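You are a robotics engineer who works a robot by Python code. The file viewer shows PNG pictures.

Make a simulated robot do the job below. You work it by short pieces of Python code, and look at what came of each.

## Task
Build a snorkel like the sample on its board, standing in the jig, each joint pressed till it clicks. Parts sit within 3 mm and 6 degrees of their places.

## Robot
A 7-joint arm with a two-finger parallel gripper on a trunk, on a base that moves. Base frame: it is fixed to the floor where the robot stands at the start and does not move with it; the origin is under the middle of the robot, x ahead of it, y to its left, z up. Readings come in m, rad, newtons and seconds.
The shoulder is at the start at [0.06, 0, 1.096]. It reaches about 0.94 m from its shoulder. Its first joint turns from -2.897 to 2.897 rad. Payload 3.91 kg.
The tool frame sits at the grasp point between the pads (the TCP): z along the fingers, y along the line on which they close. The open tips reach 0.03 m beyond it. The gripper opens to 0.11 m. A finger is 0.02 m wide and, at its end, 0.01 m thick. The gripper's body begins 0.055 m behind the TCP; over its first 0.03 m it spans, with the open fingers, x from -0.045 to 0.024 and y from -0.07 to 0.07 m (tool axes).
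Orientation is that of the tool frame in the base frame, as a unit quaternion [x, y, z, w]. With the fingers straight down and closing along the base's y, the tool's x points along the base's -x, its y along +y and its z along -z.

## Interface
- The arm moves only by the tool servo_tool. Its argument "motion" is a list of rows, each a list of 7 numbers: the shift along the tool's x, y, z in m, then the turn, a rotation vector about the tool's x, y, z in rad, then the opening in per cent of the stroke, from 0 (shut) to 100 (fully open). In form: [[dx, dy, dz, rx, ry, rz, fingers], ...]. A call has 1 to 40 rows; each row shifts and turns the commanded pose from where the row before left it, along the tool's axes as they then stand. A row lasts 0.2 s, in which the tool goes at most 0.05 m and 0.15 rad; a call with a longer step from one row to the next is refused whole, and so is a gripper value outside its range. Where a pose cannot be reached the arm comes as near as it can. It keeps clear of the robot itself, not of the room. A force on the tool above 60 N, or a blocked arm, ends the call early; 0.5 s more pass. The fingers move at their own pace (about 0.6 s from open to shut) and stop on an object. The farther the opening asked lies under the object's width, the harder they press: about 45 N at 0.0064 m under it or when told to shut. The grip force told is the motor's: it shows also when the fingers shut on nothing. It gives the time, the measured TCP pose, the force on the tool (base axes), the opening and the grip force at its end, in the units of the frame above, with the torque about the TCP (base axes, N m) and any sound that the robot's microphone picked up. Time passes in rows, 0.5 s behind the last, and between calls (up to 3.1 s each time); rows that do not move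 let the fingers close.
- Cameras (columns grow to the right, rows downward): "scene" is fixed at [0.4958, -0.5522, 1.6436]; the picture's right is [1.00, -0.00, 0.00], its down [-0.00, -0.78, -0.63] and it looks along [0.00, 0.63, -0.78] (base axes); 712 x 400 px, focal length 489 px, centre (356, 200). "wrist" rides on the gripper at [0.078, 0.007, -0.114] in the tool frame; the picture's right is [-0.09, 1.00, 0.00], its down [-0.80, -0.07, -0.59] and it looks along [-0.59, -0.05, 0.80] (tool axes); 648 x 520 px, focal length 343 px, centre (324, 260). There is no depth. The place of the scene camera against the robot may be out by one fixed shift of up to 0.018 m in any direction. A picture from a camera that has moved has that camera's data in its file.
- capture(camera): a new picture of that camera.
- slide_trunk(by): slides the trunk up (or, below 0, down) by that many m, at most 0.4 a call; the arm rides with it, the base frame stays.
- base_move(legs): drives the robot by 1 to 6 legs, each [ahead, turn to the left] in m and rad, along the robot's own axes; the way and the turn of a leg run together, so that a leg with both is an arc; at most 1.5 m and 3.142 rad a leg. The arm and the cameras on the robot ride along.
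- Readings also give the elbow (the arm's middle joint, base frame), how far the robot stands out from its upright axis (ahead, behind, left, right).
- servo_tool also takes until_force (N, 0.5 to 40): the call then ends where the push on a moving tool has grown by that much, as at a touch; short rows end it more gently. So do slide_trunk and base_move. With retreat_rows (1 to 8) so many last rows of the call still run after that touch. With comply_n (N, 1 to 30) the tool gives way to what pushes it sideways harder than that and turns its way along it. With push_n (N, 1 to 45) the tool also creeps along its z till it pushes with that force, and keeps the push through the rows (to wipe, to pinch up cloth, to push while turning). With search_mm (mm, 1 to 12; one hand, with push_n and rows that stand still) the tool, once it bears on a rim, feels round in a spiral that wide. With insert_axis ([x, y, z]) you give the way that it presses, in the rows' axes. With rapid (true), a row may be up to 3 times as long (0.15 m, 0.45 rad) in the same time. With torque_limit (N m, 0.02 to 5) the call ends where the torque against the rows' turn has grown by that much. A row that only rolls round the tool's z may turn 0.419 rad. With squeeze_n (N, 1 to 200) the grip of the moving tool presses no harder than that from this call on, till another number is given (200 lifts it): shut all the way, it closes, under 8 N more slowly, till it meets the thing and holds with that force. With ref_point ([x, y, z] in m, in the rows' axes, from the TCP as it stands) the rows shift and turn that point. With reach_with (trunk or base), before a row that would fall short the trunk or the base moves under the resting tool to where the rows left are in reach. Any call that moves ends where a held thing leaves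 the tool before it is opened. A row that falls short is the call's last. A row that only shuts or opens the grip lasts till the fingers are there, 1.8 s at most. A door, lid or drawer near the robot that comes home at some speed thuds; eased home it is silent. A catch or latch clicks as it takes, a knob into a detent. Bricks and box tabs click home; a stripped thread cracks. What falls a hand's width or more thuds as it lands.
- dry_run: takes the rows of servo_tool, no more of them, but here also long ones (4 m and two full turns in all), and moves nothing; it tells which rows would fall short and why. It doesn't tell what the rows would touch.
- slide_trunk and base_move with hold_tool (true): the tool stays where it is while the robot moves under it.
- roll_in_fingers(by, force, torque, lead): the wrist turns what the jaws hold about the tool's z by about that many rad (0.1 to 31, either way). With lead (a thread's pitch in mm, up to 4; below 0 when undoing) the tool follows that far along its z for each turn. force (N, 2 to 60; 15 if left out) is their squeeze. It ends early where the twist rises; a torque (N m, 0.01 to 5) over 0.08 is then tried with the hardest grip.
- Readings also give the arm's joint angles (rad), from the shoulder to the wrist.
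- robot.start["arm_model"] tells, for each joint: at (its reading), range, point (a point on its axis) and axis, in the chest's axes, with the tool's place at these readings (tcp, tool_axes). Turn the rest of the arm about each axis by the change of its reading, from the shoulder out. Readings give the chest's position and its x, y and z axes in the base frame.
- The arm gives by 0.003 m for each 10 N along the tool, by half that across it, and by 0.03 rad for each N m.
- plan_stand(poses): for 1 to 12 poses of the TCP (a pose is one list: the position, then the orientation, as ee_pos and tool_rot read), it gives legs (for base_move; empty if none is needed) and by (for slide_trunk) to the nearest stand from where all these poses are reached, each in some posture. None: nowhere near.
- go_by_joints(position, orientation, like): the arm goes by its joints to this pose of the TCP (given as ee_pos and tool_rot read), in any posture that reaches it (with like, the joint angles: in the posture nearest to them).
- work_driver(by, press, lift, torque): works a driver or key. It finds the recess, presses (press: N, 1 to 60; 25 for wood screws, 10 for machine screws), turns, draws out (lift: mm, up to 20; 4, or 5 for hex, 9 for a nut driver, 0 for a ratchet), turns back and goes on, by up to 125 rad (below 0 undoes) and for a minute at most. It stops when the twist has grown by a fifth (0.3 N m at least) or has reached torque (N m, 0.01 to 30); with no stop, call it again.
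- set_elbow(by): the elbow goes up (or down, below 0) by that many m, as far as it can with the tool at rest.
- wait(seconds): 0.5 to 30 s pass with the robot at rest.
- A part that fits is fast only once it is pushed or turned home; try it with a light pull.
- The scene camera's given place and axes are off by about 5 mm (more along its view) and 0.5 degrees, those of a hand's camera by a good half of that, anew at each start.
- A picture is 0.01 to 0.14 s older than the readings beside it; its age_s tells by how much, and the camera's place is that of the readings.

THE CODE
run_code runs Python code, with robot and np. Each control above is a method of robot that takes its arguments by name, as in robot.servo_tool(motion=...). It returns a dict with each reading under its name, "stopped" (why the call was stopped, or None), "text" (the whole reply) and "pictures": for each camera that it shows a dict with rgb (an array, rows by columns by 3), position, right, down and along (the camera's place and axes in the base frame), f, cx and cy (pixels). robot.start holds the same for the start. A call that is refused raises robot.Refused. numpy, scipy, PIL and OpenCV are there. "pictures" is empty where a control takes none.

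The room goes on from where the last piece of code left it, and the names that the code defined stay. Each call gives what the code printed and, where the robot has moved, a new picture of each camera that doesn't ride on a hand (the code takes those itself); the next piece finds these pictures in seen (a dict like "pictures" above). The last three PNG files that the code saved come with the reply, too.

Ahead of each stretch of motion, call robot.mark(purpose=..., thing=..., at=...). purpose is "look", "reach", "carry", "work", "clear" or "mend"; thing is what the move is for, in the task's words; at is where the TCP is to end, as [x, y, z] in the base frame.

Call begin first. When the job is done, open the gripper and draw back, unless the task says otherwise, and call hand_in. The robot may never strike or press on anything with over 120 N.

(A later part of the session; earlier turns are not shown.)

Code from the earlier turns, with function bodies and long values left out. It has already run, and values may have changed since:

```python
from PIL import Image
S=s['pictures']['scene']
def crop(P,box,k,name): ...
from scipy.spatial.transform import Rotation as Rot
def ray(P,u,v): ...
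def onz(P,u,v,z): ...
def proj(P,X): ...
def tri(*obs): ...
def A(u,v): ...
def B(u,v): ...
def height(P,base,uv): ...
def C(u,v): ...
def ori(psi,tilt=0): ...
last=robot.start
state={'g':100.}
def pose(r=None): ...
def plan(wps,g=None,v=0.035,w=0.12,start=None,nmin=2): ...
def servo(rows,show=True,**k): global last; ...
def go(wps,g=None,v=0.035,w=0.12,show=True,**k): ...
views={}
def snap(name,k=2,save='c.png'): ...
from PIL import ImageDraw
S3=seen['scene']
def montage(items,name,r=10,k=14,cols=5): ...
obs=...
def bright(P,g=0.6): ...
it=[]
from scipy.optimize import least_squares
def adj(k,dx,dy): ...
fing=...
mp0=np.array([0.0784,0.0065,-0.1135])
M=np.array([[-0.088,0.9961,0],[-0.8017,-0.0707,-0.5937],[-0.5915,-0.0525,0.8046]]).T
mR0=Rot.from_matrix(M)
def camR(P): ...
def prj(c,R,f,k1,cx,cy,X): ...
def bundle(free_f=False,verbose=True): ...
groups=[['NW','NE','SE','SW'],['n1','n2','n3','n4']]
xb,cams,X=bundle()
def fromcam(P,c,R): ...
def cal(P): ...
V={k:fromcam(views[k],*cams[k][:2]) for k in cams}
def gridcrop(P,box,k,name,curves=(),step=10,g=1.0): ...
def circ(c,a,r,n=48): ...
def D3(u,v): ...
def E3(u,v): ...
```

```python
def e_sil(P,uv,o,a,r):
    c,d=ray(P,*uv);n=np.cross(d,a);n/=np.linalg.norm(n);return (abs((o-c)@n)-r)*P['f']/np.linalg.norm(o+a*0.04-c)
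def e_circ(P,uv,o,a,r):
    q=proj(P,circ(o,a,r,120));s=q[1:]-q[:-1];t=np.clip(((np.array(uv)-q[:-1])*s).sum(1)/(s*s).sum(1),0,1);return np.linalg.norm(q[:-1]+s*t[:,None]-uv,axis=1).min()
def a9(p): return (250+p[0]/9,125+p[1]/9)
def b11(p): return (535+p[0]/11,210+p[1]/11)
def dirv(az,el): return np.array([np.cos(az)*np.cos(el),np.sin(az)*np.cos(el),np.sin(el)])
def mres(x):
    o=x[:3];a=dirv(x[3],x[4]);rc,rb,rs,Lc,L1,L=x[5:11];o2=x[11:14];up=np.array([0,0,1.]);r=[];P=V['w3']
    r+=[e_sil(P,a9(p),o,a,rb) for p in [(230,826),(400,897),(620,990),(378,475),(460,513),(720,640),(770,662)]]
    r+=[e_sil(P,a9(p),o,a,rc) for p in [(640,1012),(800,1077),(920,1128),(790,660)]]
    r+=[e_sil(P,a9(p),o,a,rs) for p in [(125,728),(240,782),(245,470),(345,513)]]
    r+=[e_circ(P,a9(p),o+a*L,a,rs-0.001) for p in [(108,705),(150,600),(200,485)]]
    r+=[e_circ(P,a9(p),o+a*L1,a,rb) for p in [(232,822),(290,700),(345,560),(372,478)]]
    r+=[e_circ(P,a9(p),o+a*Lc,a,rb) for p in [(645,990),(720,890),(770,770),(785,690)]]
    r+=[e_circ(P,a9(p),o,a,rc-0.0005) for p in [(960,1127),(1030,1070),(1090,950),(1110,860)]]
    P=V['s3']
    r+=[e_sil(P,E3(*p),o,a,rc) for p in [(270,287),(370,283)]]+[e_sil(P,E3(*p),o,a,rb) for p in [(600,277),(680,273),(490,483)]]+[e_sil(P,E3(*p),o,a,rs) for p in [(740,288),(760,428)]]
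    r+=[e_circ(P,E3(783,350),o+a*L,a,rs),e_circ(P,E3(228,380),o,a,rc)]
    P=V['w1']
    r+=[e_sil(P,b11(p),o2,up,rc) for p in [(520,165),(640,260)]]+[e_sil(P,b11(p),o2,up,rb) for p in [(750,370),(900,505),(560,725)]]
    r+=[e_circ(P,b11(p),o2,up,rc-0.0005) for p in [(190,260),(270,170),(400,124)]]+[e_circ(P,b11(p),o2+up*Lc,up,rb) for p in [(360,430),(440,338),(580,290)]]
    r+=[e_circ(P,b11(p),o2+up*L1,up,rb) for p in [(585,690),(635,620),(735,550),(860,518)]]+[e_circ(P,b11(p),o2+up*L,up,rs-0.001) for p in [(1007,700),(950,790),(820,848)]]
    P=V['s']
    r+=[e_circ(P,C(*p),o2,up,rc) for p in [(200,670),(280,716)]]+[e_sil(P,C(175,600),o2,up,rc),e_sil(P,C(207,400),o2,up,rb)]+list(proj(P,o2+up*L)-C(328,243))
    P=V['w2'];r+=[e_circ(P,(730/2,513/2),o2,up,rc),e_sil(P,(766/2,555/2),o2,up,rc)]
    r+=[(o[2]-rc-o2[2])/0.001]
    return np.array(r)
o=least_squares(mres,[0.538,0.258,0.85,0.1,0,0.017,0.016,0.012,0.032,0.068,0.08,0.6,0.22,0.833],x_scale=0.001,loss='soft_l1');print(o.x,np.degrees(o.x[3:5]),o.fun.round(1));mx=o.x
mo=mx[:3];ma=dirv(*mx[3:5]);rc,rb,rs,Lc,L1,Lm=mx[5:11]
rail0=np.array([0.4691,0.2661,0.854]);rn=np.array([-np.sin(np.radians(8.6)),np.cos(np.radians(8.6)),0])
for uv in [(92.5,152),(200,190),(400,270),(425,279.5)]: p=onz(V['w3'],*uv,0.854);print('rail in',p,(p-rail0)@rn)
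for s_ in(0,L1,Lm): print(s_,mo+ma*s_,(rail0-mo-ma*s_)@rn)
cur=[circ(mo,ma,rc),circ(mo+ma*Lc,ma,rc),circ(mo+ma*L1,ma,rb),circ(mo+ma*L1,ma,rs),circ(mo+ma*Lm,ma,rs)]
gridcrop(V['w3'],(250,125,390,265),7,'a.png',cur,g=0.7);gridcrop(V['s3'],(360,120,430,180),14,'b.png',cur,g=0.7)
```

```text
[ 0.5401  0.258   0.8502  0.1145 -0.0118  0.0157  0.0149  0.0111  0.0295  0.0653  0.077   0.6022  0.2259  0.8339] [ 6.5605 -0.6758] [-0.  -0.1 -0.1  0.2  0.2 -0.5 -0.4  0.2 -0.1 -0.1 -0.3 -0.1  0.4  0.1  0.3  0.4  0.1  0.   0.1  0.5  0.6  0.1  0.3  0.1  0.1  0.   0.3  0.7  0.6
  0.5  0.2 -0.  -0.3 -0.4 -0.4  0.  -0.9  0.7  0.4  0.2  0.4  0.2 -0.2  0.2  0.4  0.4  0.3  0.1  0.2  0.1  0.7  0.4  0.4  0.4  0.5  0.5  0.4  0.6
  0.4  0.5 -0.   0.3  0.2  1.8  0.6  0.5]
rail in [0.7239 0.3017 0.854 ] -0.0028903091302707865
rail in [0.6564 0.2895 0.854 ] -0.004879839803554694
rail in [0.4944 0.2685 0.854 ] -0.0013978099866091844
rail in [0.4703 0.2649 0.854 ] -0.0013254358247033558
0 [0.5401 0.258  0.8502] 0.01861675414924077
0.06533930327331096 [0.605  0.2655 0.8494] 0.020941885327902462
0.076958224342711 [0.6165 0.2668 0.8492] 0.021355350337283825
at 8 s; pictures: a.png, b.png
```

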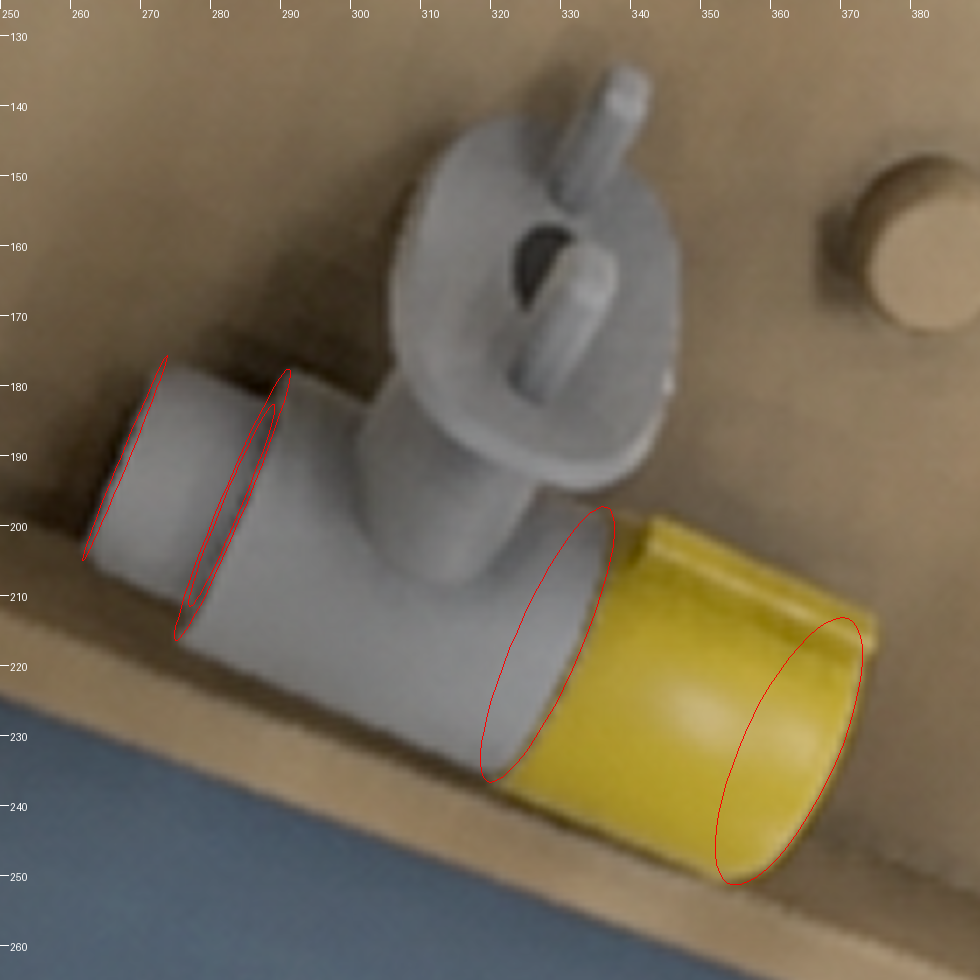

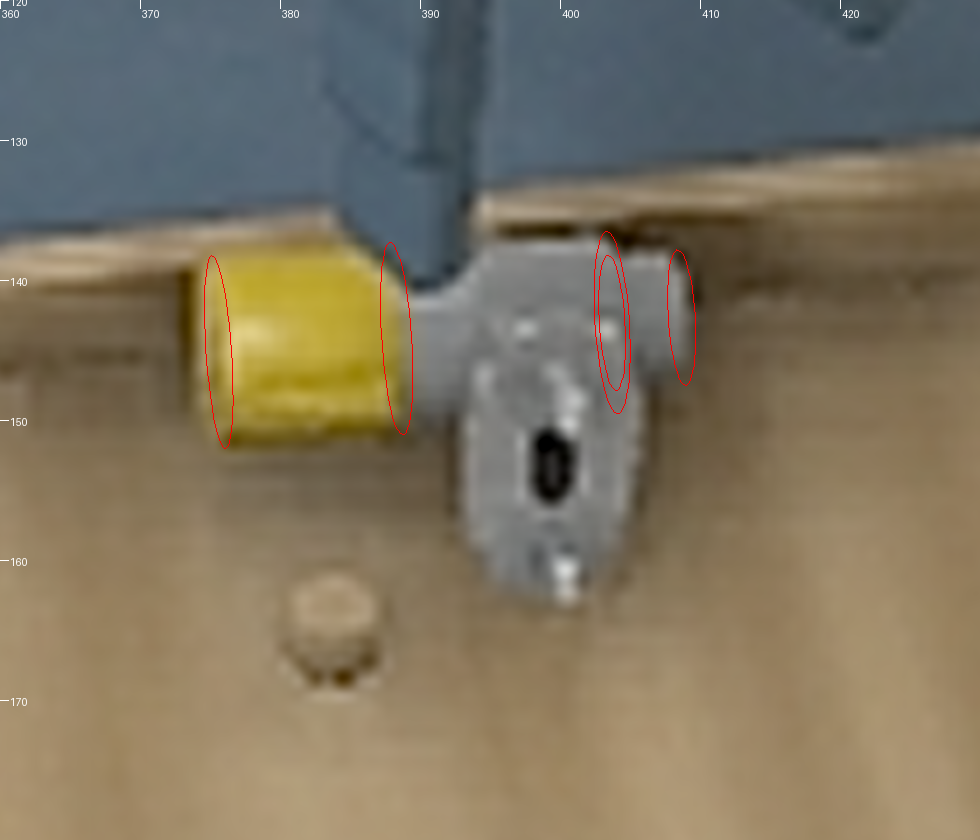

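```python
zb=0.834;up=np.array([0,0,1.])
# jig circle from the near top-down picture
def fitcirc(pts):
    pts=np.array(pts)[:,:2];A_=np.c_[2*pts,np.ones(len(pts))];s=np.linalg.lstsq(A_,(pts**2).sum(1),rcond=None)[0];r=np.sqrt(s[2]+s[0]**2+s[1]**2);return s[:2],r,np.abs(np.linalg.norm(pts-s[:2],axis=1)-r).max()
def edgecirc(P,c,r,z,sign,skip=None,w=0.002,ch=None,n=72):
    g=P['rgb'].astype(np.float32);g=g.mean(2) if ch is None else g@np.array(ch,np.float32)
    from scipy.ndimage import map_coordinates,gaussian_filter1d
    pts=[]
    for t in np.linspace(0,360,n,endpoint=False):
        if skip and any((t-a)%360<(b-a)%360 for a,b in skip): continue
        rr=np.linspace(r-w,r+w,41);X_=np.stack([c[0]+rr*np.cos(np.radians(t)),c[1]+rr*np.sin(np.radians(t)),np.full(41,z)],1);uv=proj(P,X_)
        v=map_coordinates(g,[uv[:,1]-.5,uv[:,0]-.5],order=3,mode='nearest');dv=gaussian_filter1d(v,1.5,order=1)*sign;pts.append(X_[dv.argmax()])
    pts=np.array(pts)
    for _ in range(3):
        c_,r_,e=fitcirc(pts);d=np.abs(np.linalg.norm(pts[:,:2]-c_,axis=1)-r_);pts=pts[d<=max(0.0003,np.percentile(d,85))]
    return fitcirc(pts)
zj=0.8724
print(edgecirc(V['w2'],(0.576,0.049),0.026,zj,-1,[(165,215)],0.003),edgecirc(V['w2'],(0.576,0.049),0.018,zj,1,[(165,215)],0.002))
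print('floor',edgecirc(V['w2'],(0.576,0.049),0.0168,0.8438,1,[(165,215)],0.002))
print('w1',edgecirc(V['w1'],(0.576,0.049),0.026,zj,-1,[(165,215),(0,70)],0.003))
J=np.array([0.5765,0.049])
def posefor(a,s0,zr,yr,alpha,o):
    """tool pose with camera on the cap side; cap-side tip corner at (s0,zr), centre line at yr"""
    az=np.degrees(np.arctan2(a[1],a[0]));R=ori(az+180,90-alpha);ah=dirv(np.radians(az),0)
    return o+ah*s0+up*zr+np.cross(up,ah)*yr-R.apply([0.01,0,0.03]),R
for al in(60,65,70):
    p1,R1=posefor(ma,0.042,0.017,-0.025,al,mo);p2,R2=posefor(dirv(0,0),0.072,0,-0.005,al,mo)
    Rj=ori(108,-al);pj=np.array([*J,0.844+0.0675])-Rj.apply([0.01,0,0.03])
    rows=plan([(p1+[0,0,0.04],R1),(p1,R1),(p2,R2),(p2+[0,0,0.08],R2),(pj+[0,0,0.05],Rj),(pj,Rj)],v=0.048,w=0.145)
    a_=np.array(rows);print(al,len(rows),p1,p2,pj)
    def longrows(wps):
        p,R=pose();out=[]
        for q,Q in wps: out.append([*map(float,R.inv().apply(q-p)),*map(float,(R.inv()*Q).as_rotvec()),50.]);p,R=np.array(q),Q
        return out
    print(robot.dry_run(motion=longrows([(p1+[0,0,0.04],R1),(p1,R1),(p2,R2),(p2+[0,0,0.08],R2),(pj+[0,0,0.05],Rj),(pj,Rj)]))['text'])
```

```text
(array([0.5765, 0.0487]), np.float64(0.025998941890449365), np.float64(0.00027604053657984823)) (array([0.5765, 0.0489]), np.float64(0.018438261312600023), np.float64(0.000157051539399624))
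floor (array([0.576 , 0.0496]), np.float64(0.01715227169554544), np.float64(0.000399051991397361))
w1 (array([0.5764, 0.0481]), np.float64(0.026000631582809377), np.float64(0.00026165420159184397))
60 41 [0.6082 0.2407 0.8881] [0.6357 0.253  0.8711] [0.57   0.069  0.9352]
every row is in reach
65 41 [0.6063 0.2405 0.8901] [0.6338 0.253  0.8731] [0.5694 0.0708 0.9332]
every row is in reach
70 36 [0.6042 0.2402 0.8919] [0.6317 0.253  0.8749] [0.5688 0.0726 0.9312]
every row is in reach
at 8 s; pictures: scene
```

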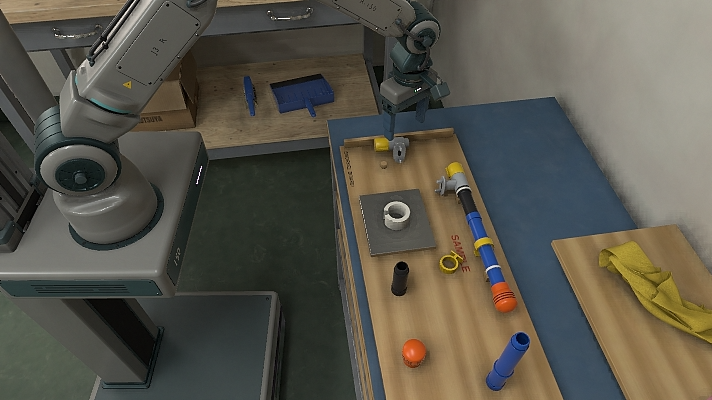

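```python
al=65
p1,R1=posefor(ma,0.042,0.016,-0.024,al,mo)
robot.mark(purpose='mend',thing='mouthpiece',at=p1.tolist())
go([(p1+[0,0,0.04],R1)],g=80)
P=snap('w4');print(p1+[0,0,0.04])
gridcrop(cal(P),(200,100,480,320),4,'a.png',cur,g=0.7)
```

```text
clock: 12.9
ee_pos: [0.6047, 0.2399, 0.929]
tool_rot: [-0.055, 0.975, -0.011, -0.217]
force: [0.2, -0.3, -0.7]
ft_torque: [0.03, -0.02, 0.0]
grip_width: 0.0875
gripper_force: 0.0
joint angles: [-0.565, 1.107, -0.428, 0.988, 0.45, 1.559, 0.051]
elbow: [0.3639, 0.179, 1.2354]
joints allow a turn about the tool's z of: [3.142, -3.491]
trunk travel left (down, up): [-0.541, 0.069]
robot x, y, heading: [0.0008, -0.0023, 0.001]
stands out: [0.748, 0.25, 0.302, 0.258]
chest position: [0.0001, -0.0007, 1.0951]
chest axes: [[1.0, 0.0, 0.0], [0.0, 1.0, -0.0002], [0.0, 0.0002, 1.0]]
[0.6061 0.2414 0.9291]
at 13 s; pictures: scene, c.png, a.png
```

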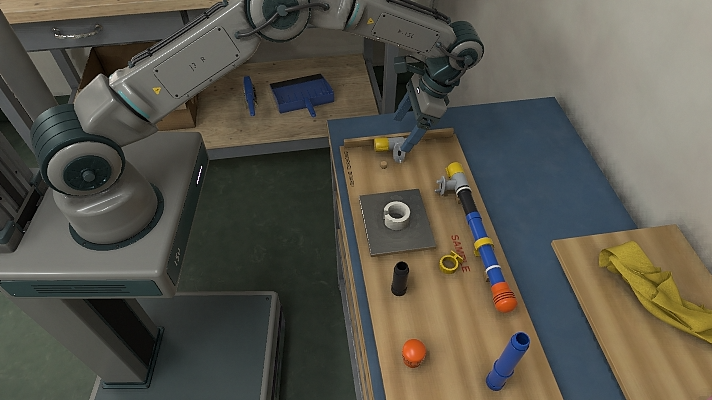

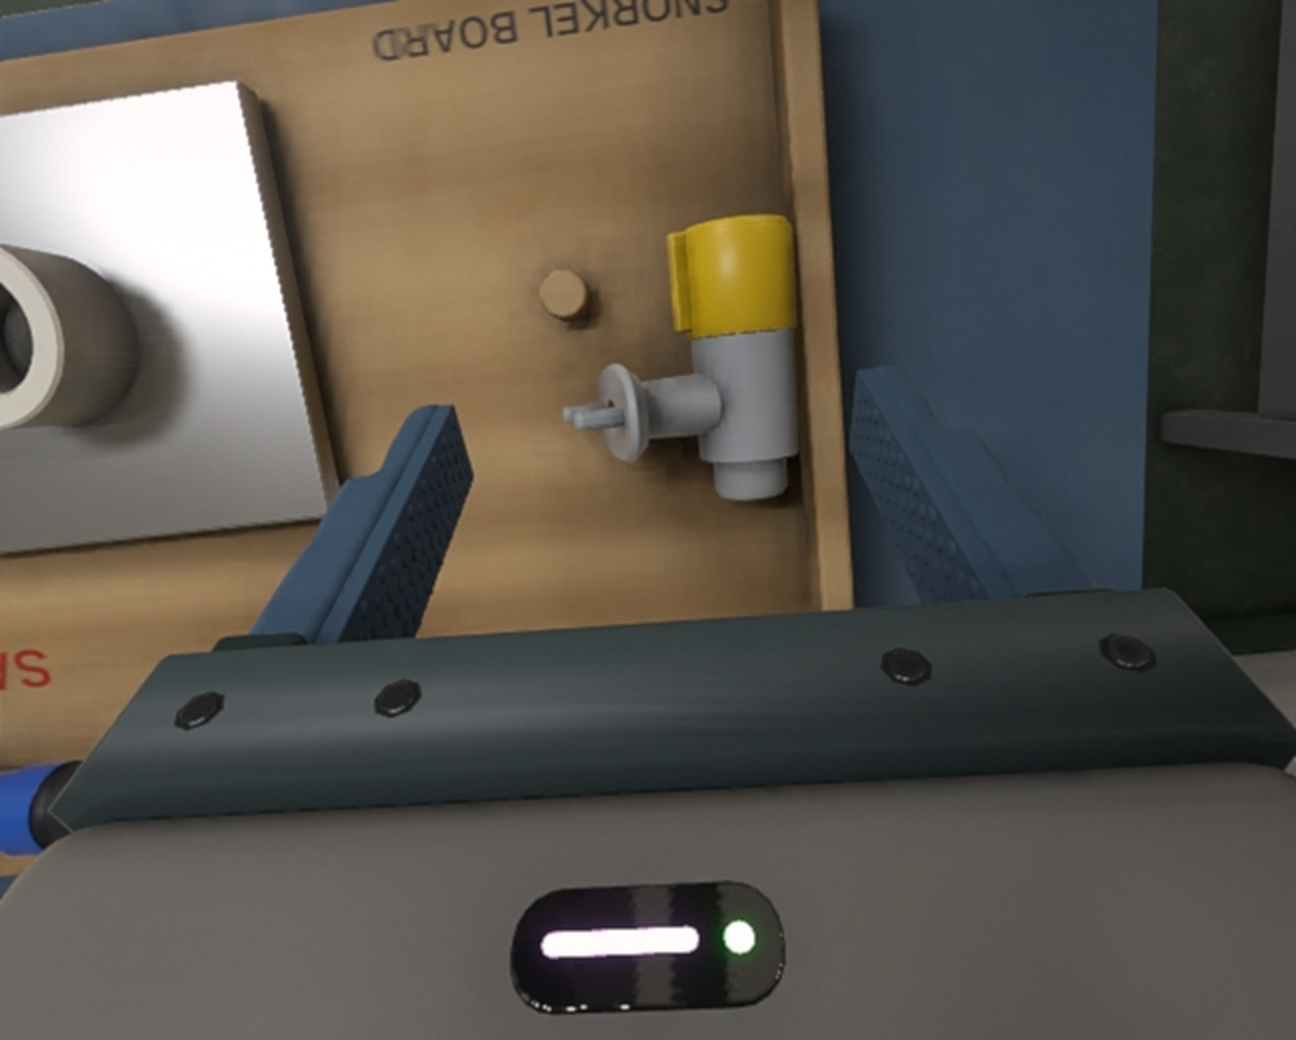

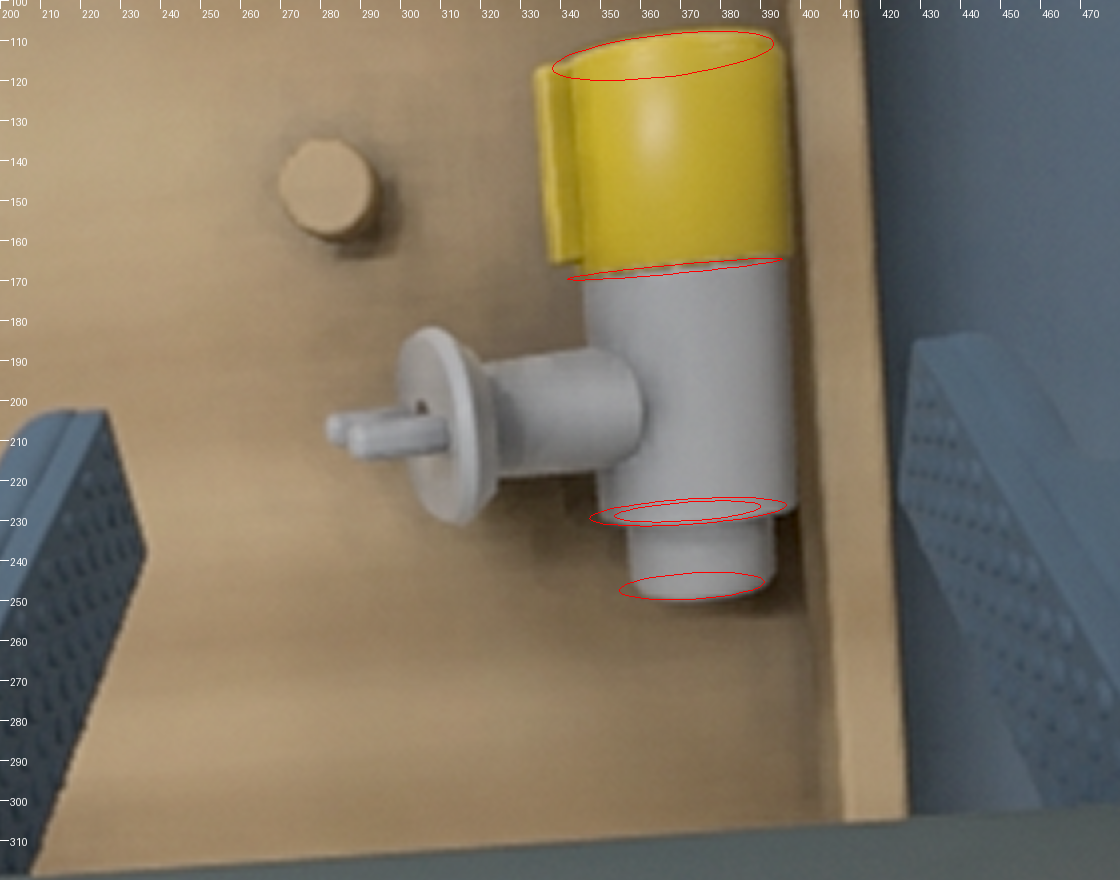

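```python
obs[('peg','w4')]=(200+326/4,100+186/4);obs[('NW','w4')]=(119.3,40.5);obs[('NE','w4')]=(162.5,258.8)
montage([(f'{a} {b}',views[b],*uv) for (a,b),uv in obs.items() if b=='w4'],'a.png',r=15,k=10,cols=3)
xb,cams,X=bundle()
V.update({k:fromcam(views[k],*cams[k][:2]) for k in cams});V['s3']=cal(S3)
from scipy.ndimage import map_coordinates,gaussian_filter1d
def edgeline(P,p,q,w=3,ch=(1,0,-1),sign=1,n=15):
    g=P['rgb'].astype(np.float32)@np.array(ch,np.float32);p=np.array(p,float);q=np.array(q,float);d=(q-p)/np.linalg.norm(q-p);nn=np.array([-d[1],d[0]]);out=[]
    for t in np.linspace(0,1,n):
        s=np.linspace(-w,w,int(w*20)+1);uv=p+(q-p)*t+s[:,None]*nn;v=map_coordinates(g,[uv[:,1]-.5,uv[:,0]-.5],order=3);dv=gaussian_filter1d(v,4,order=1);dv=dv*sign if sign else np.abs(dv);out.append(uv[dv.argmax()])
    return np.array(out)
e3=np.r_[edgeline(V['w3'],(95,167),(200,206),sign=0),edgeline(V['w3'],(255,226),(410,283),sign=0)];e4=edgeline(V['w4'],(413,30),(426.5,295),sign=0)
for z in(0.850,0.852,0.854,0.856):
    print(z,[(np.mean([(onz(V[k],*uv,z)-rail0)@rn for uv in e]).round(4),np.std([(onz(V[k],*uv,z)-rail0)@rn for uv in e]).round(4)) for k,e in(('w3',e3),('w4',e4))])
for uv in [(397,100),(411,300)]: print((onz(V['w4'],*uv,0.853)-rail0)@rn)
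```

```text
cost 20.136670965243294 
wrist [-0.0016  0.0008  0.0043  0.0031  0.0003  0.0037] [0.0003 0.0009 0.0014 0.0028 0.0019 0.0016] 
scene [-0.0021  0.0067 -0.0043  0.0059  0.0003  0.0038] 
misc [-0.     -0.      0.0008 -0.0017 -0.0003] [0.     0.     0.0003 0.0012 0.0001]
w0 [ 0.0003 -0.0001  0.0002 -0.0002 -0.0016 -0.0006]
w1 [-0.0003  0.0003  0.0004  0.0015  0.0007  0.0003]
w2 [ 0.     -0.0007 -0.0001 -0.0016  0.0002 -0.0008]
w3 [ 0.      0.0005 -0.0003  0.001  -0.0004 -0.0008]
w4 [-0.0001 -0.     -0.0002 -0.      0.0009  0.001 ]
NE [0.6297 0.1316 0.8433] [0.0005 0.0005 0.0015]
NW [0.5015 0.1135 0.8429] [0.0005 0.0005 0.0015]
SE [ 0.6517 -0.016   0.8431] [0.0008 0.0007 0.0015]
SW [ 0.5229 -0.035   0.843 ] [0.0006 0.0006 0.0015]
blk [ 0.5731 -0.1038  0.9155] [0.0008 0.0006 0.0023]
clip [ 0.6696 -0.0552  0.8457] [0.0012 0.0008 0.0025]
n1 [0.5521 0.0389 0.8717] [0.0005 0.0006 0.0017]
n2 [0.5592 0.0418 0.8717] [0.0005 0.0006 0.0017]
n3 [0.5582 0.0506 0.8717] [0.0005 0.0006 0.0017]
n4 [0.5502 0.0512 0.8717] [0.0005 0.0006 0.0017]
peg [0.5576 0.2084 0.8411] [0.0005 0.0005 0.0016]
{(1, -1, 0.077): [-0.9, 0.4]}
0.85 [(np.float64(0.0095), np.float64(0.0002)), (np.float64(0.0095), np.float64(0.0002))]
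0.852 [(np.float64(0.0082), np.float64(0.0002)), (np.float64(0.009), np.float64(0.0002))]
0.854 [(np.float64(0.007), np.float64(0.0002)), (np.float64(0.0085), np.float64(0.0002))]
0.856 [(np.float64(0.0057), np.float64(0.0002)), (np.float64(0.0081), np.float64(0.0002))]
-0.0009295688586819683
-0.0013334019882230207
at 13 s; pictures: a.png
```

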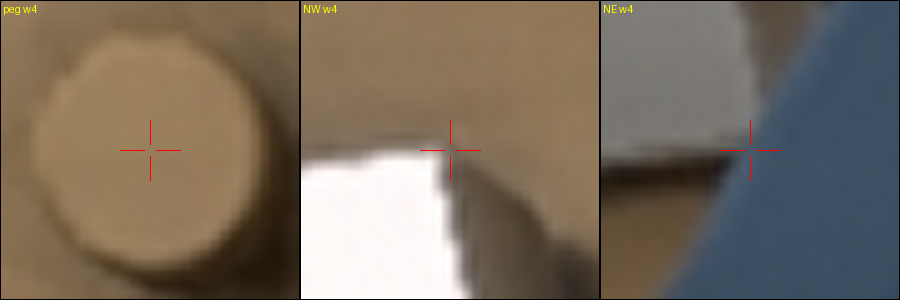

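```python
del obs[('NE','w4')]
xb,cams,X=bundle()
V.update({k:fromcam(views[k],*cams[k][:2]) for k in cams});V['s3']=cal(S3)
def campose(P):
    R=camR(P)*mR0.inv();return P['position']-R.apply(mp0),R
tg=[([0.575,-0.06,1.04],ori(205)),([0.598,0.085,1.0],ori(258)),([0.598,0.221,0.962],ori(308)),(p1+[0,0,0.04],R1)]
cp,cR=np.array([0.2508,-0.2429,1.1528]),ori(180)
for i in range(5):
    k=f'w{i}';p,R=views[k]['tcp'];q,Q=campose(views[k])
    print(k,'read-chain',(p-cp)*1000,(R*cR.inv()).as_rotvec()*1000,' cam-chain',(q-cp)*1000,(Q*cR.inv()).as_rotvec()*1000)
    if i<4:
        t,T=tg[i];cp=cp+cR.apply(R.inv().apply(np.array(t)-p));cR=cR*R.inv()*T
for i in range(3):
    P=robot.capture(camera='wrist')['pictures']['wrist'];print(P['position'],P['along'])
```

```text
cost 13.184077651265893 
wrist [-0.0014  0.0003  0.0036 -0.0001 -0.0003  0.0029] [0.0004 0.0009 0.0014 0.003  0.0019 0.0016] 
scene [-0.0028  0.0056 -0.0043  0.0069  0.0012  0.0016] 
misc [-0.     -0.      0.0009 -0.0016 -0.0003] [0.     0.     0.0003 0.0012 0.0001]
w0 [ 0.0002 -0.0001  0.0001 -0.0003 -0.0009 -0.0005]
w1 [-0.0003  0.0003  0.0003  0.0015  0.0007  0.0005]
w2 [ 0.     -0.0006 -0.0002 -0.0016 -0.0001  0.0001]
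w3 [ 0.0001  0.0004 -0.0003  0.0009 -0.0005 -0.0007]
w4 [-0.     -0.0001  0.0001 -0.0003  0.0001  0.0002]
NE [0.6296 0.1327 0.8431] [0.0006 0.0007 0.0015]
NW [0.5016 0.1133 0.8431] [0.0005 0.0005 0.0015]
SE [ 0.6522 -0.0157  0.8431] [0.0008 0.0008 0.0015]
SW [ 0.5233 -0.035   0.8431] [0.0006 0.0006 0.0015]
blk [ 0.5733 -0.1038  0.9155] [0.0008 0.0006 0.0023]
clip [ 0.67   -0.0551  0.8462] [0.0012 0.0009 0.0025]
n1 [0.5523 0.0389 0.8719] [0.0005 0.0006 0.0018]
n2 [0.5593 0.0419 0.872 ] [0.0005 0.0006 0.0018]
n3 [0.5583 0.0507 0.8719] [0.0005 0.0006 0.0018]
n4 [0.5504 0.0513 0.8719] [0.0005 0.0006 0.0018]
peg [0.5578 0.2083 0.8417] [0.0005 0.0005 0.0016]
{(1, -1, 0.077): [-1.0, 0.3]}
w0 read-chain [0.4 0.8 0. ] [ 2. -0.  2.]  cam-chain [ 0.0852  0.7459 -0.1687] [-0.1248 -1.6619 -0.5091]
w1 read-chain [ 0.4367 -0.0261  0.1633] [ 3.5215  2.3799 -1.1169]  cam-chain [ 1.4869 -0.6428 -0.7842] [2.5765 0.8539 0.3136]
w2 read-chain [ 1.1052  1.4897 -0.774 ] [-1.1352 -1.3996 -2.688 ]  cam-chain [ 1.2236  1.305  -0.0764] [-2.5199  0.1521 -2.5543]
w3 read-chain [1.3182 1.2504 0.4721] [-2.0567  1.2702  0.8345]  cam-chain [ 0.9349  0.7652 -0.3959] [-2.8167  1.867   1.3739]
w4 read-chain [-0.1848 -0.3585  0.3001] [ 0.1759  3.0567 -1.5001]  cam-chain [ 0.4575  0.394  -1.183 ] [ 1.5941  0.0405 -0.1875]
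[0.5815 0.244  1.0635] [ 0.2018 -0.0263 -0.979 ]
[0.5815 0.244  1.0635] [ 0.2018 -0.0263 -0.979 ]
[0.5815 0.244  1.0635] [ 0.2018 -0.0263 -0.979 ]
at 13 s; pictures: none, as the robot has not moved
```

```python
fused={}
def pose(r=None):
    r=r or last
    if r is last and fused.get('of') is last: return fused['p']
    return np.array(r['ee_pos']),Rot.from_quat(r['tool_rot'])
def snap(name,k=2,save='c.png'):
    P=dict(robot.capture(camera='wrist')['pictures']['wrist'])
    p,R=np.array(last['ee_pos']),Rot.from_quat(last['tool_rot']);q,Q=campose(P)
    f=((p+q)/2,Rot.concatenate([R,Q]).mean());fused.update(of=last,p=f);P['tcp']=f;views[name]=P
    # corrected camera from the fused pose
    c=f[0]+f[1].apply(mp0);Rc=f[1]*mR0;V[name]=cal(fromcam(P,c,Rc))
    if save: crop(P,(0,0,648,520),k,save)
    return V[name]
snap('w4b',save=None)
yr_=np.cross(up,dirv(mx[3],0))
pd,Rd=posefor(ma,0.041,0.0150,-0.023,al,mo)
print('lowest corner',pd+Rd.apply([-0.01,0.044,0.03]))
robot.mark(purpose='mend',thing='mouthpiece',at=(pd-0.018*yr_).tolist())
r=go([(pd,Rd)],v=0.012,until_force=4)
if not r['stopped']:
    go([(pd-0.018*yr_,Rd)],v=0.005,until_force=6)
P=snap('w5');gridcrop(P,(240,110,480,330),5,'a.png',cur,g=0.7)
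```

```text
lowest corner [0.5964 0.2856 0.8567]
clock: 15.0
ee_pos: [0.6052, 0.2429, 0.8877]
tool_rot: [-0.057, 0.975, -0.011, -0.217]
force: [-0.6, 0.2, -0.4]
ft_torque: [-0.02, 0.03, 0.05]
grip_width: 0.0875
gripper_force: 0.0
joint angles: [-0.559, 1.169, -0.407, 0.976, 0.457, 1.504, 0.051]
elbow: [0.3764, 0.1824, 1.2123]
joints allow a turn about the tool's z of: [3.142, -3.491]
trunk travel left (down, up): [-0.541, 0.069]
robot x, y, heading: [0.0008, -0.0023, 0.001]
stands out: [0.749, 0.25, 0.305, 0.258]
chest position: [0.0003, -0.0007, 1.0951]
chest axes: [[1.0, 0.0, -0.0002], [0.0, 1.0, -0.0003], [0.0002, 0.0003, 1.0]]
clock: 16.6
ee_pos: [0.6079, 0.2245, 0.8902]
tool_rot: [-0.057, 0.975, -0.013, -0.213]
force: [0.5, -0.4, 0.8]
ft_torque: [0.02, -0.02, -0.01]
grip_width: 0.0875
gripper_force: 0.1
joint angles: [-0.543, 1.15, -0.414, 1.018, 0.445, 1.482, 0.021]
elbow: [0.3771, 0.1739, 1.2197]
joints allow a turn about the tool's z of: [3.142, -3.491]
trunk travel left (down, up): [-0.541, 0.069]
robot x, y, heading: [0.0008, -0.0023, 0.001]
stands out: [0.749, 0.25, 0.287, 0.258]
chest position: [0.0001, -0.0007, 1.0951]
chest axes: [[1.0, 0.0, 0.0], [0.0, 1.0, -0.0003], [0.0, 0.0003, 1.0]]
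at 17 s; pictures: scene, c.png, a.png
```

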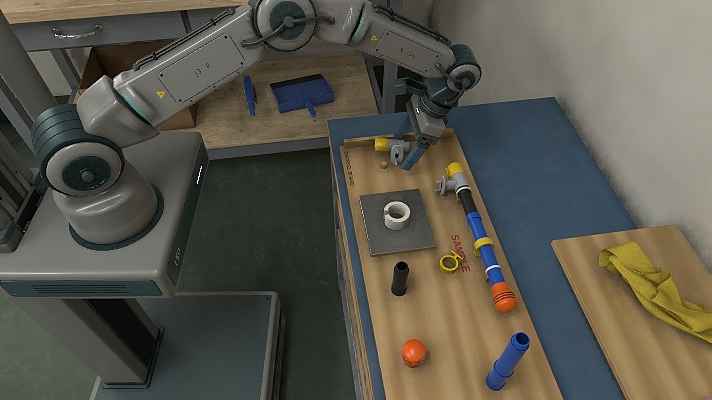

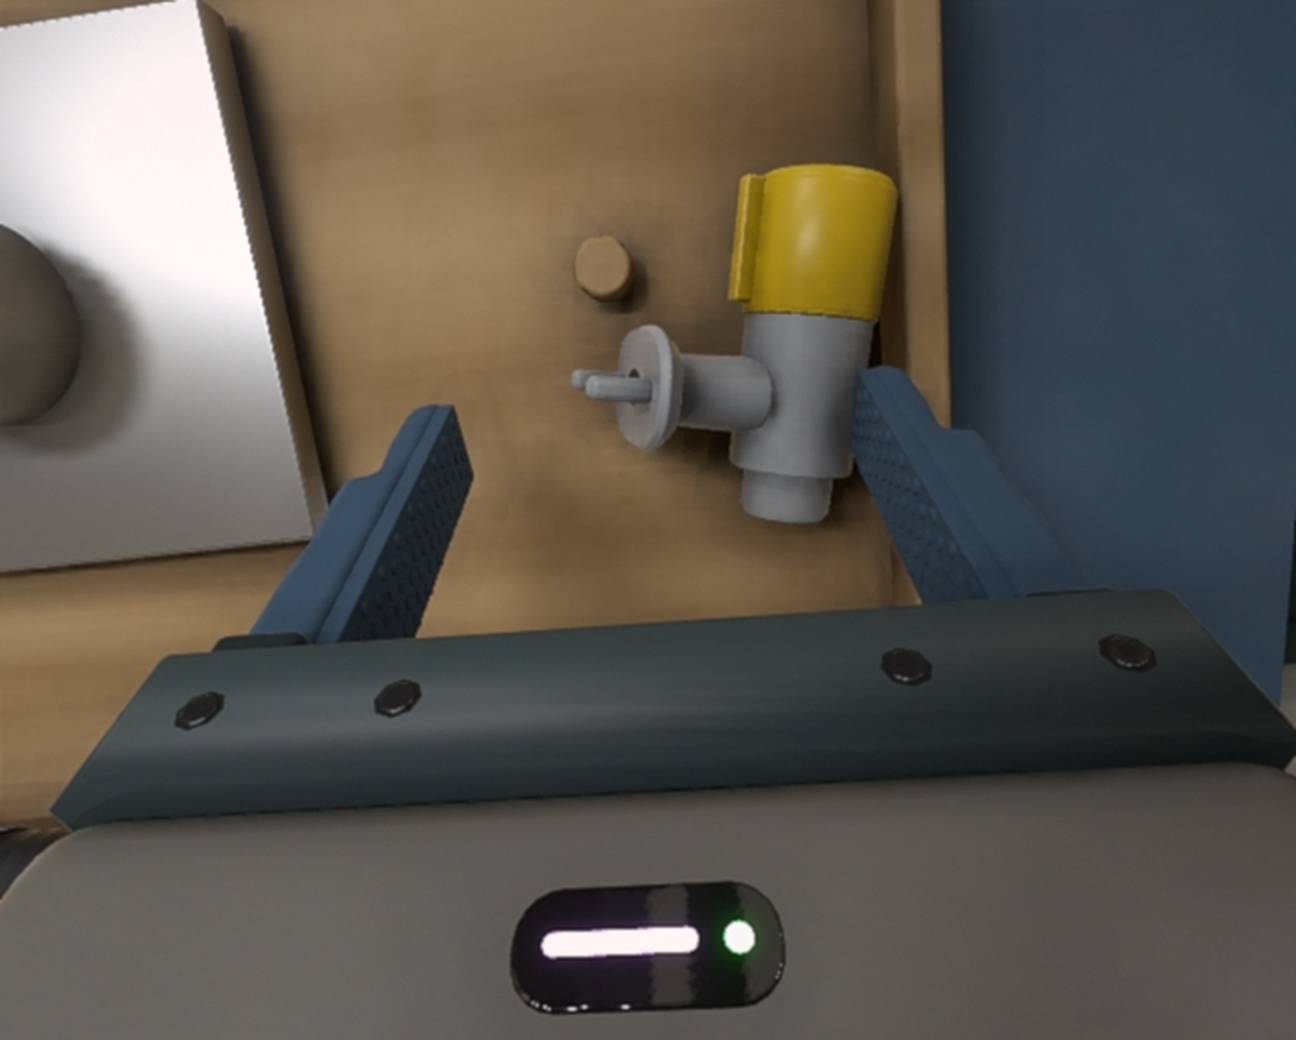

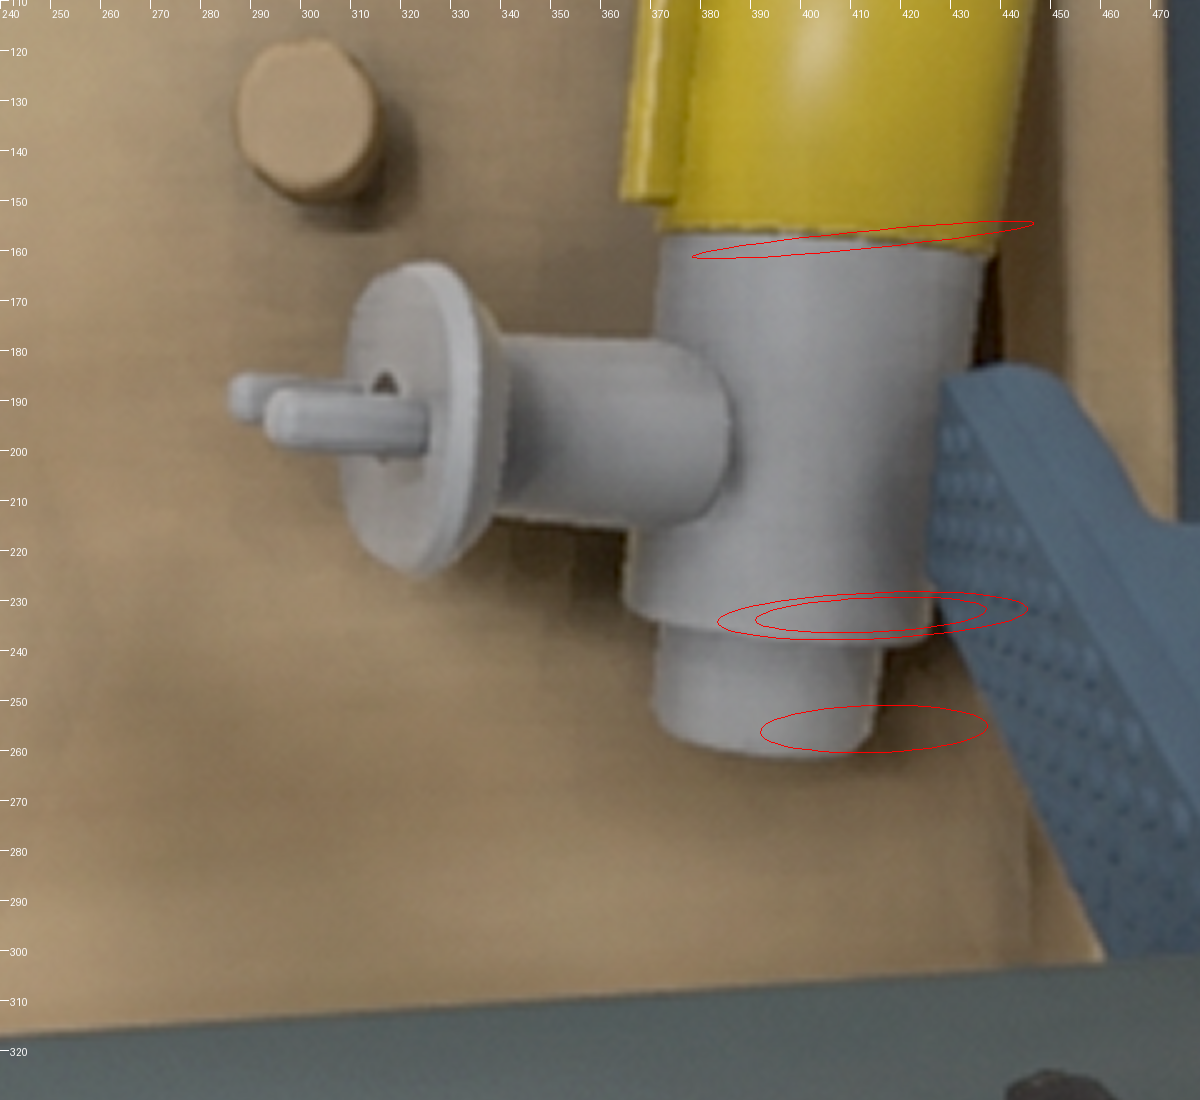

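```python
S5=seen['scene'];V['s5']=cal(S5)
def g5(p): return (240+p[0]/5,110+p[1]/5)
def h2(p): return (p[0]/2,p[1]/2)
def mres2(x):
    o=x[:3];a=dirv(x[3],x[4]);P=V['w5'];r=[]
    r+=[e_sil(P,g5(p),o,a,rb) for p in [(662,250),(654,330),(628,540),(624,590),(985,270),(973,350)]]
    r+=[e_sil(P,g5(p),o,a,rc) for p in [(657,215),(1033,30),(1000,230)]]
    r+=[e_sil(P,g5(p),o,a,rs) for p in [(659,640),(653,700),(884,660),(876,720)]]
    r+=[e_circ(P,g5(p),o+a*Lm,a,rs-0.001) for p in [(700,745),(790,758),(840,756)]]
    r+=[e_circ(P,g5(p),o+a*L1,a,rb) for p in [(645,617),(760,640),(900,646)]]
    r+=[e_circ(P,g5(p),o+a*Lc,a,rb) for p in [(700,232),(820,235),(950,250)]]
    r+=[e_circ(P,h2(p),o,a,rc-0.0005) for p in [(820,164),(870,168)]]
    r+=[(o[2]-0.8493)/0.001,(x[4]+0.008)/0.008]
    return np.array(r)
o=least_squares(mres2,[*mo,-0.03,0],x_scale=0.001);print(o.x,np.degrees(o.x[3:]),o.fun.round(1))
mo2=o.x[:3];ma2=dirv(*o.x[3:]);
for s_ in(0,L1,Lm,0.09): print(s_,mo2+ma2*s_,(rail0-mo2-ma2*s_)@rn-0.001)
# roll, from the first lying pose
W4=V['w4b'];f4=lambda u,v:(200+u/4,100+v/4)
lt=tri((V['w3'],*a9((757,345))),(W4,*f4(357,440)));ll=tri((V['w3'],*a9((808,112))),(W4,*f4(336,428)));print(lt,ll)
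d=lt[0]-ll[0];y0=np.cross(up,ma);print('roll by lugs',np.degrees(np.arctan2(d@y0,d[2])),np.linalg.norm(d));m=(lt[0]+ll[0])/2-mo;print('by centre',np.degrees(np.arctan2(m[2],-m@y0)),m@ma,np.hypot(m[2],m@y0))
cur2=[circ(mo2,ma2,rc),circ(mo2+ma2*Lc,ma2,rc),circ(mo2+ma2*L1,ma2,rb),circ(mo2+ma2*L1,ma2,rs),circ(mo2+ma2*Lm,ma2,rs)]
gridcrop(V['w5'],(270,70,480,280),5,'a.png',cur2,g=0.7);gridcrop(V['s5'],(360,115,440,180),12,'b.png',cur2,g=0.7)
```

```text
[ 0.5407  0.2594  0.8507 -0.054  -0.007 ] [-3.0937 -0.4039] [ 0.3  0.1  0.6  0.3  0.2  0.2  0.4  0.5  0.1 -0.2 -0.4 -0.   0.1  0.3  0.2  0.2  0.1  0.2  0.2  0.6  0.6  0.7  0.7  1.1  1.4  0.1]
0 [0.5407 0.2594 0.8507] 0.01630742392439324
0.06533930327331096 [0.6059 0.2559 0.8503] 0.02955007071405477
0.076958224342711 [0.6175 0.2553 0.8502] 0.03190493616395727
0.09 [0.6305 0.2546 0.8501] 0.03454817874365018
(array([0.5941, 0.2175, 0.8739]), [array([ 0.5, -0. ]), array([0.3, 0.5])]) (array([0.5939, 0.21  , 0.844 ]), [array([ 0.1, -0. ]), array([0. , 0.1])])
roll by lugs 13.872560422449435 0.030812884233008223
by centre 9.95932598733283 0.04839788743654619 0.05087228424119688
at 17 s; pictures: a.png, b.png
```

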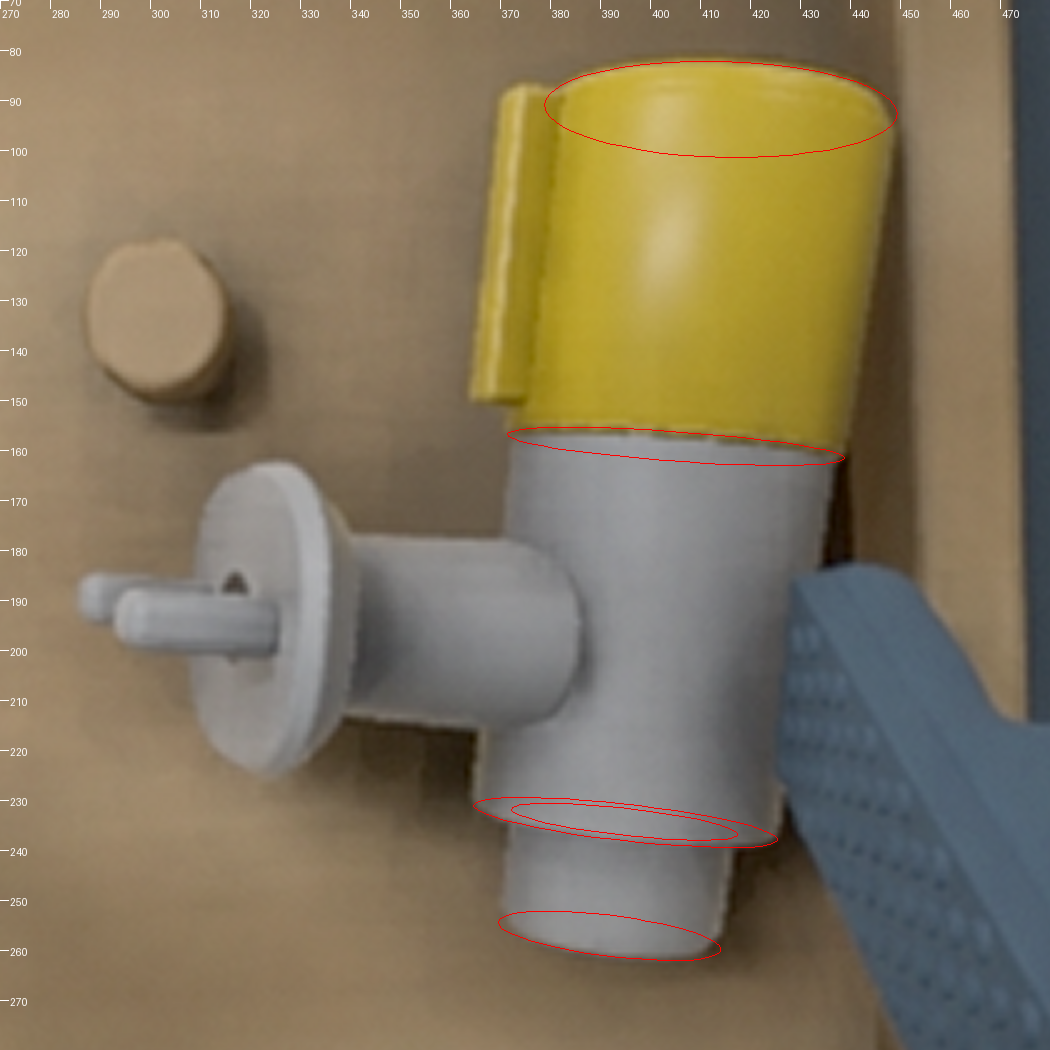

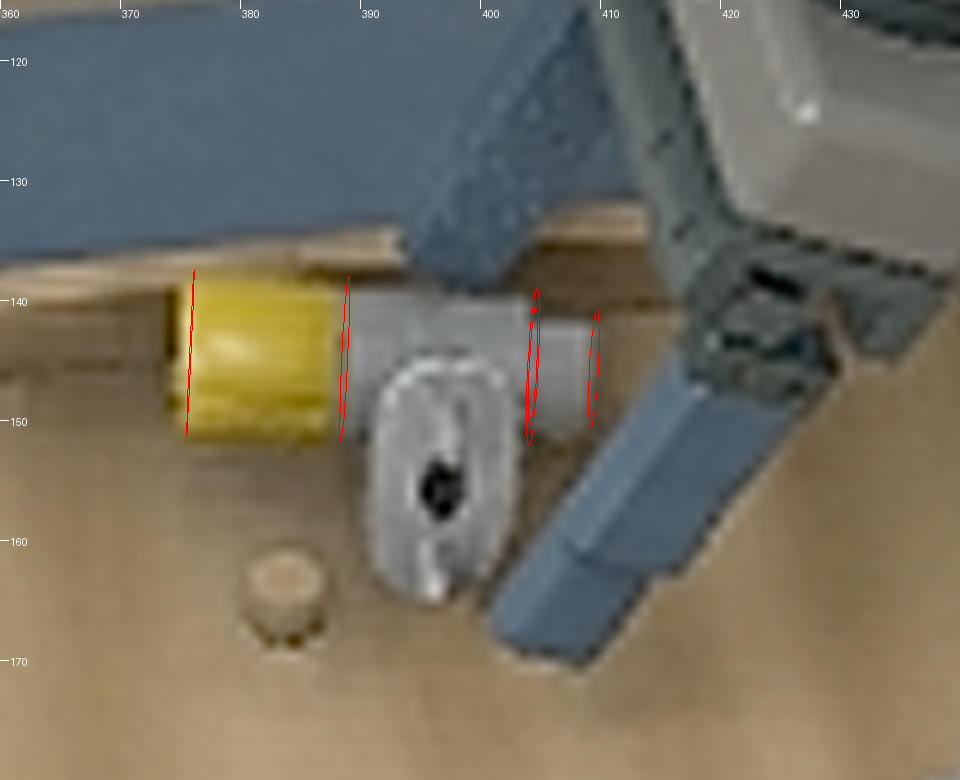

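```python
def plan2(wps,gs,v=0.035,w=0.12):
    """as plan, with an opening for each waypoint"""
    rows=plan(wps,None,v,w);p,R=pose();P=[]
    for r in rows: p=p+R.apply(r[:3]);R=R*Rot.from_rotvec(r[3:6]);P.append(p)
    P=np.array(P);idx=[-1]+[int(np.linalg.norm(P-np.array(q),axis=1).argmin()) for q,_ in wps];idx[-1]=len(rows)-1
    g=np.interp(np.arange(len(rows)),idx,[state['g']]+list(gs))
    for r,x in zip(rows,g): r[6]=float(x)
    return rows
mo2[2]=0.850
wa=posefor(ma2,0.069,0.018,-0.026,al,mo2);wb=posefor(ma2,0.072,0.018,0,al,mo2);wc=posefor(ma2,0.067,-0.002,0,al,mo2)
robot.mark(purpose='mend',thing='mouthpiece',at=wc[0].tolist())
servo(plan2([wa,wb],[80,28],v=0.012))
P=snap('w6');gridcrop(P,(230,40,440,280),5,'a.png',cur2,g=0.7);print(wb[0],pose()[0])
```

```text
clock: 18.6
ee_pos: [0.6332, 0.2543, 0.8889]
tool_rot: [0.029, 0.975, 0.004, -0.219]
force: [-0.2, 0.9, -1.4]
ft_torque: [0.01, 0.0, -0.03]
grip_width: 0.0312
gripper_force: 0.1
joint angles: [-0.497, 1.264, -0.396, 0.752, 0.517, 1.609, 0.25]
elbow: [0.3922, 0.1683, 1.1749]
joints allow a turn about the tool's z of: [2.793, -3.491]
trunk travel left (down, up): [-0.541, 0.069]
robot x, y, heading: [0.0008, -0.0023, 0.001]
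stands out: [0.779, 0.25, 0.31, 0.258]
chest position: [0.0001, -0.0008, 1.0951]
chest axes: [[1.0, 0.0, 0.0], [0.0, 1.0, -0.0002], [0.0, 0.0002, 1.0]]
[0.6343 0.2544 0.891 ] [0.6335 0.2542 0.8895]
at 19 s; pictures: scene, c.png, a.png
```

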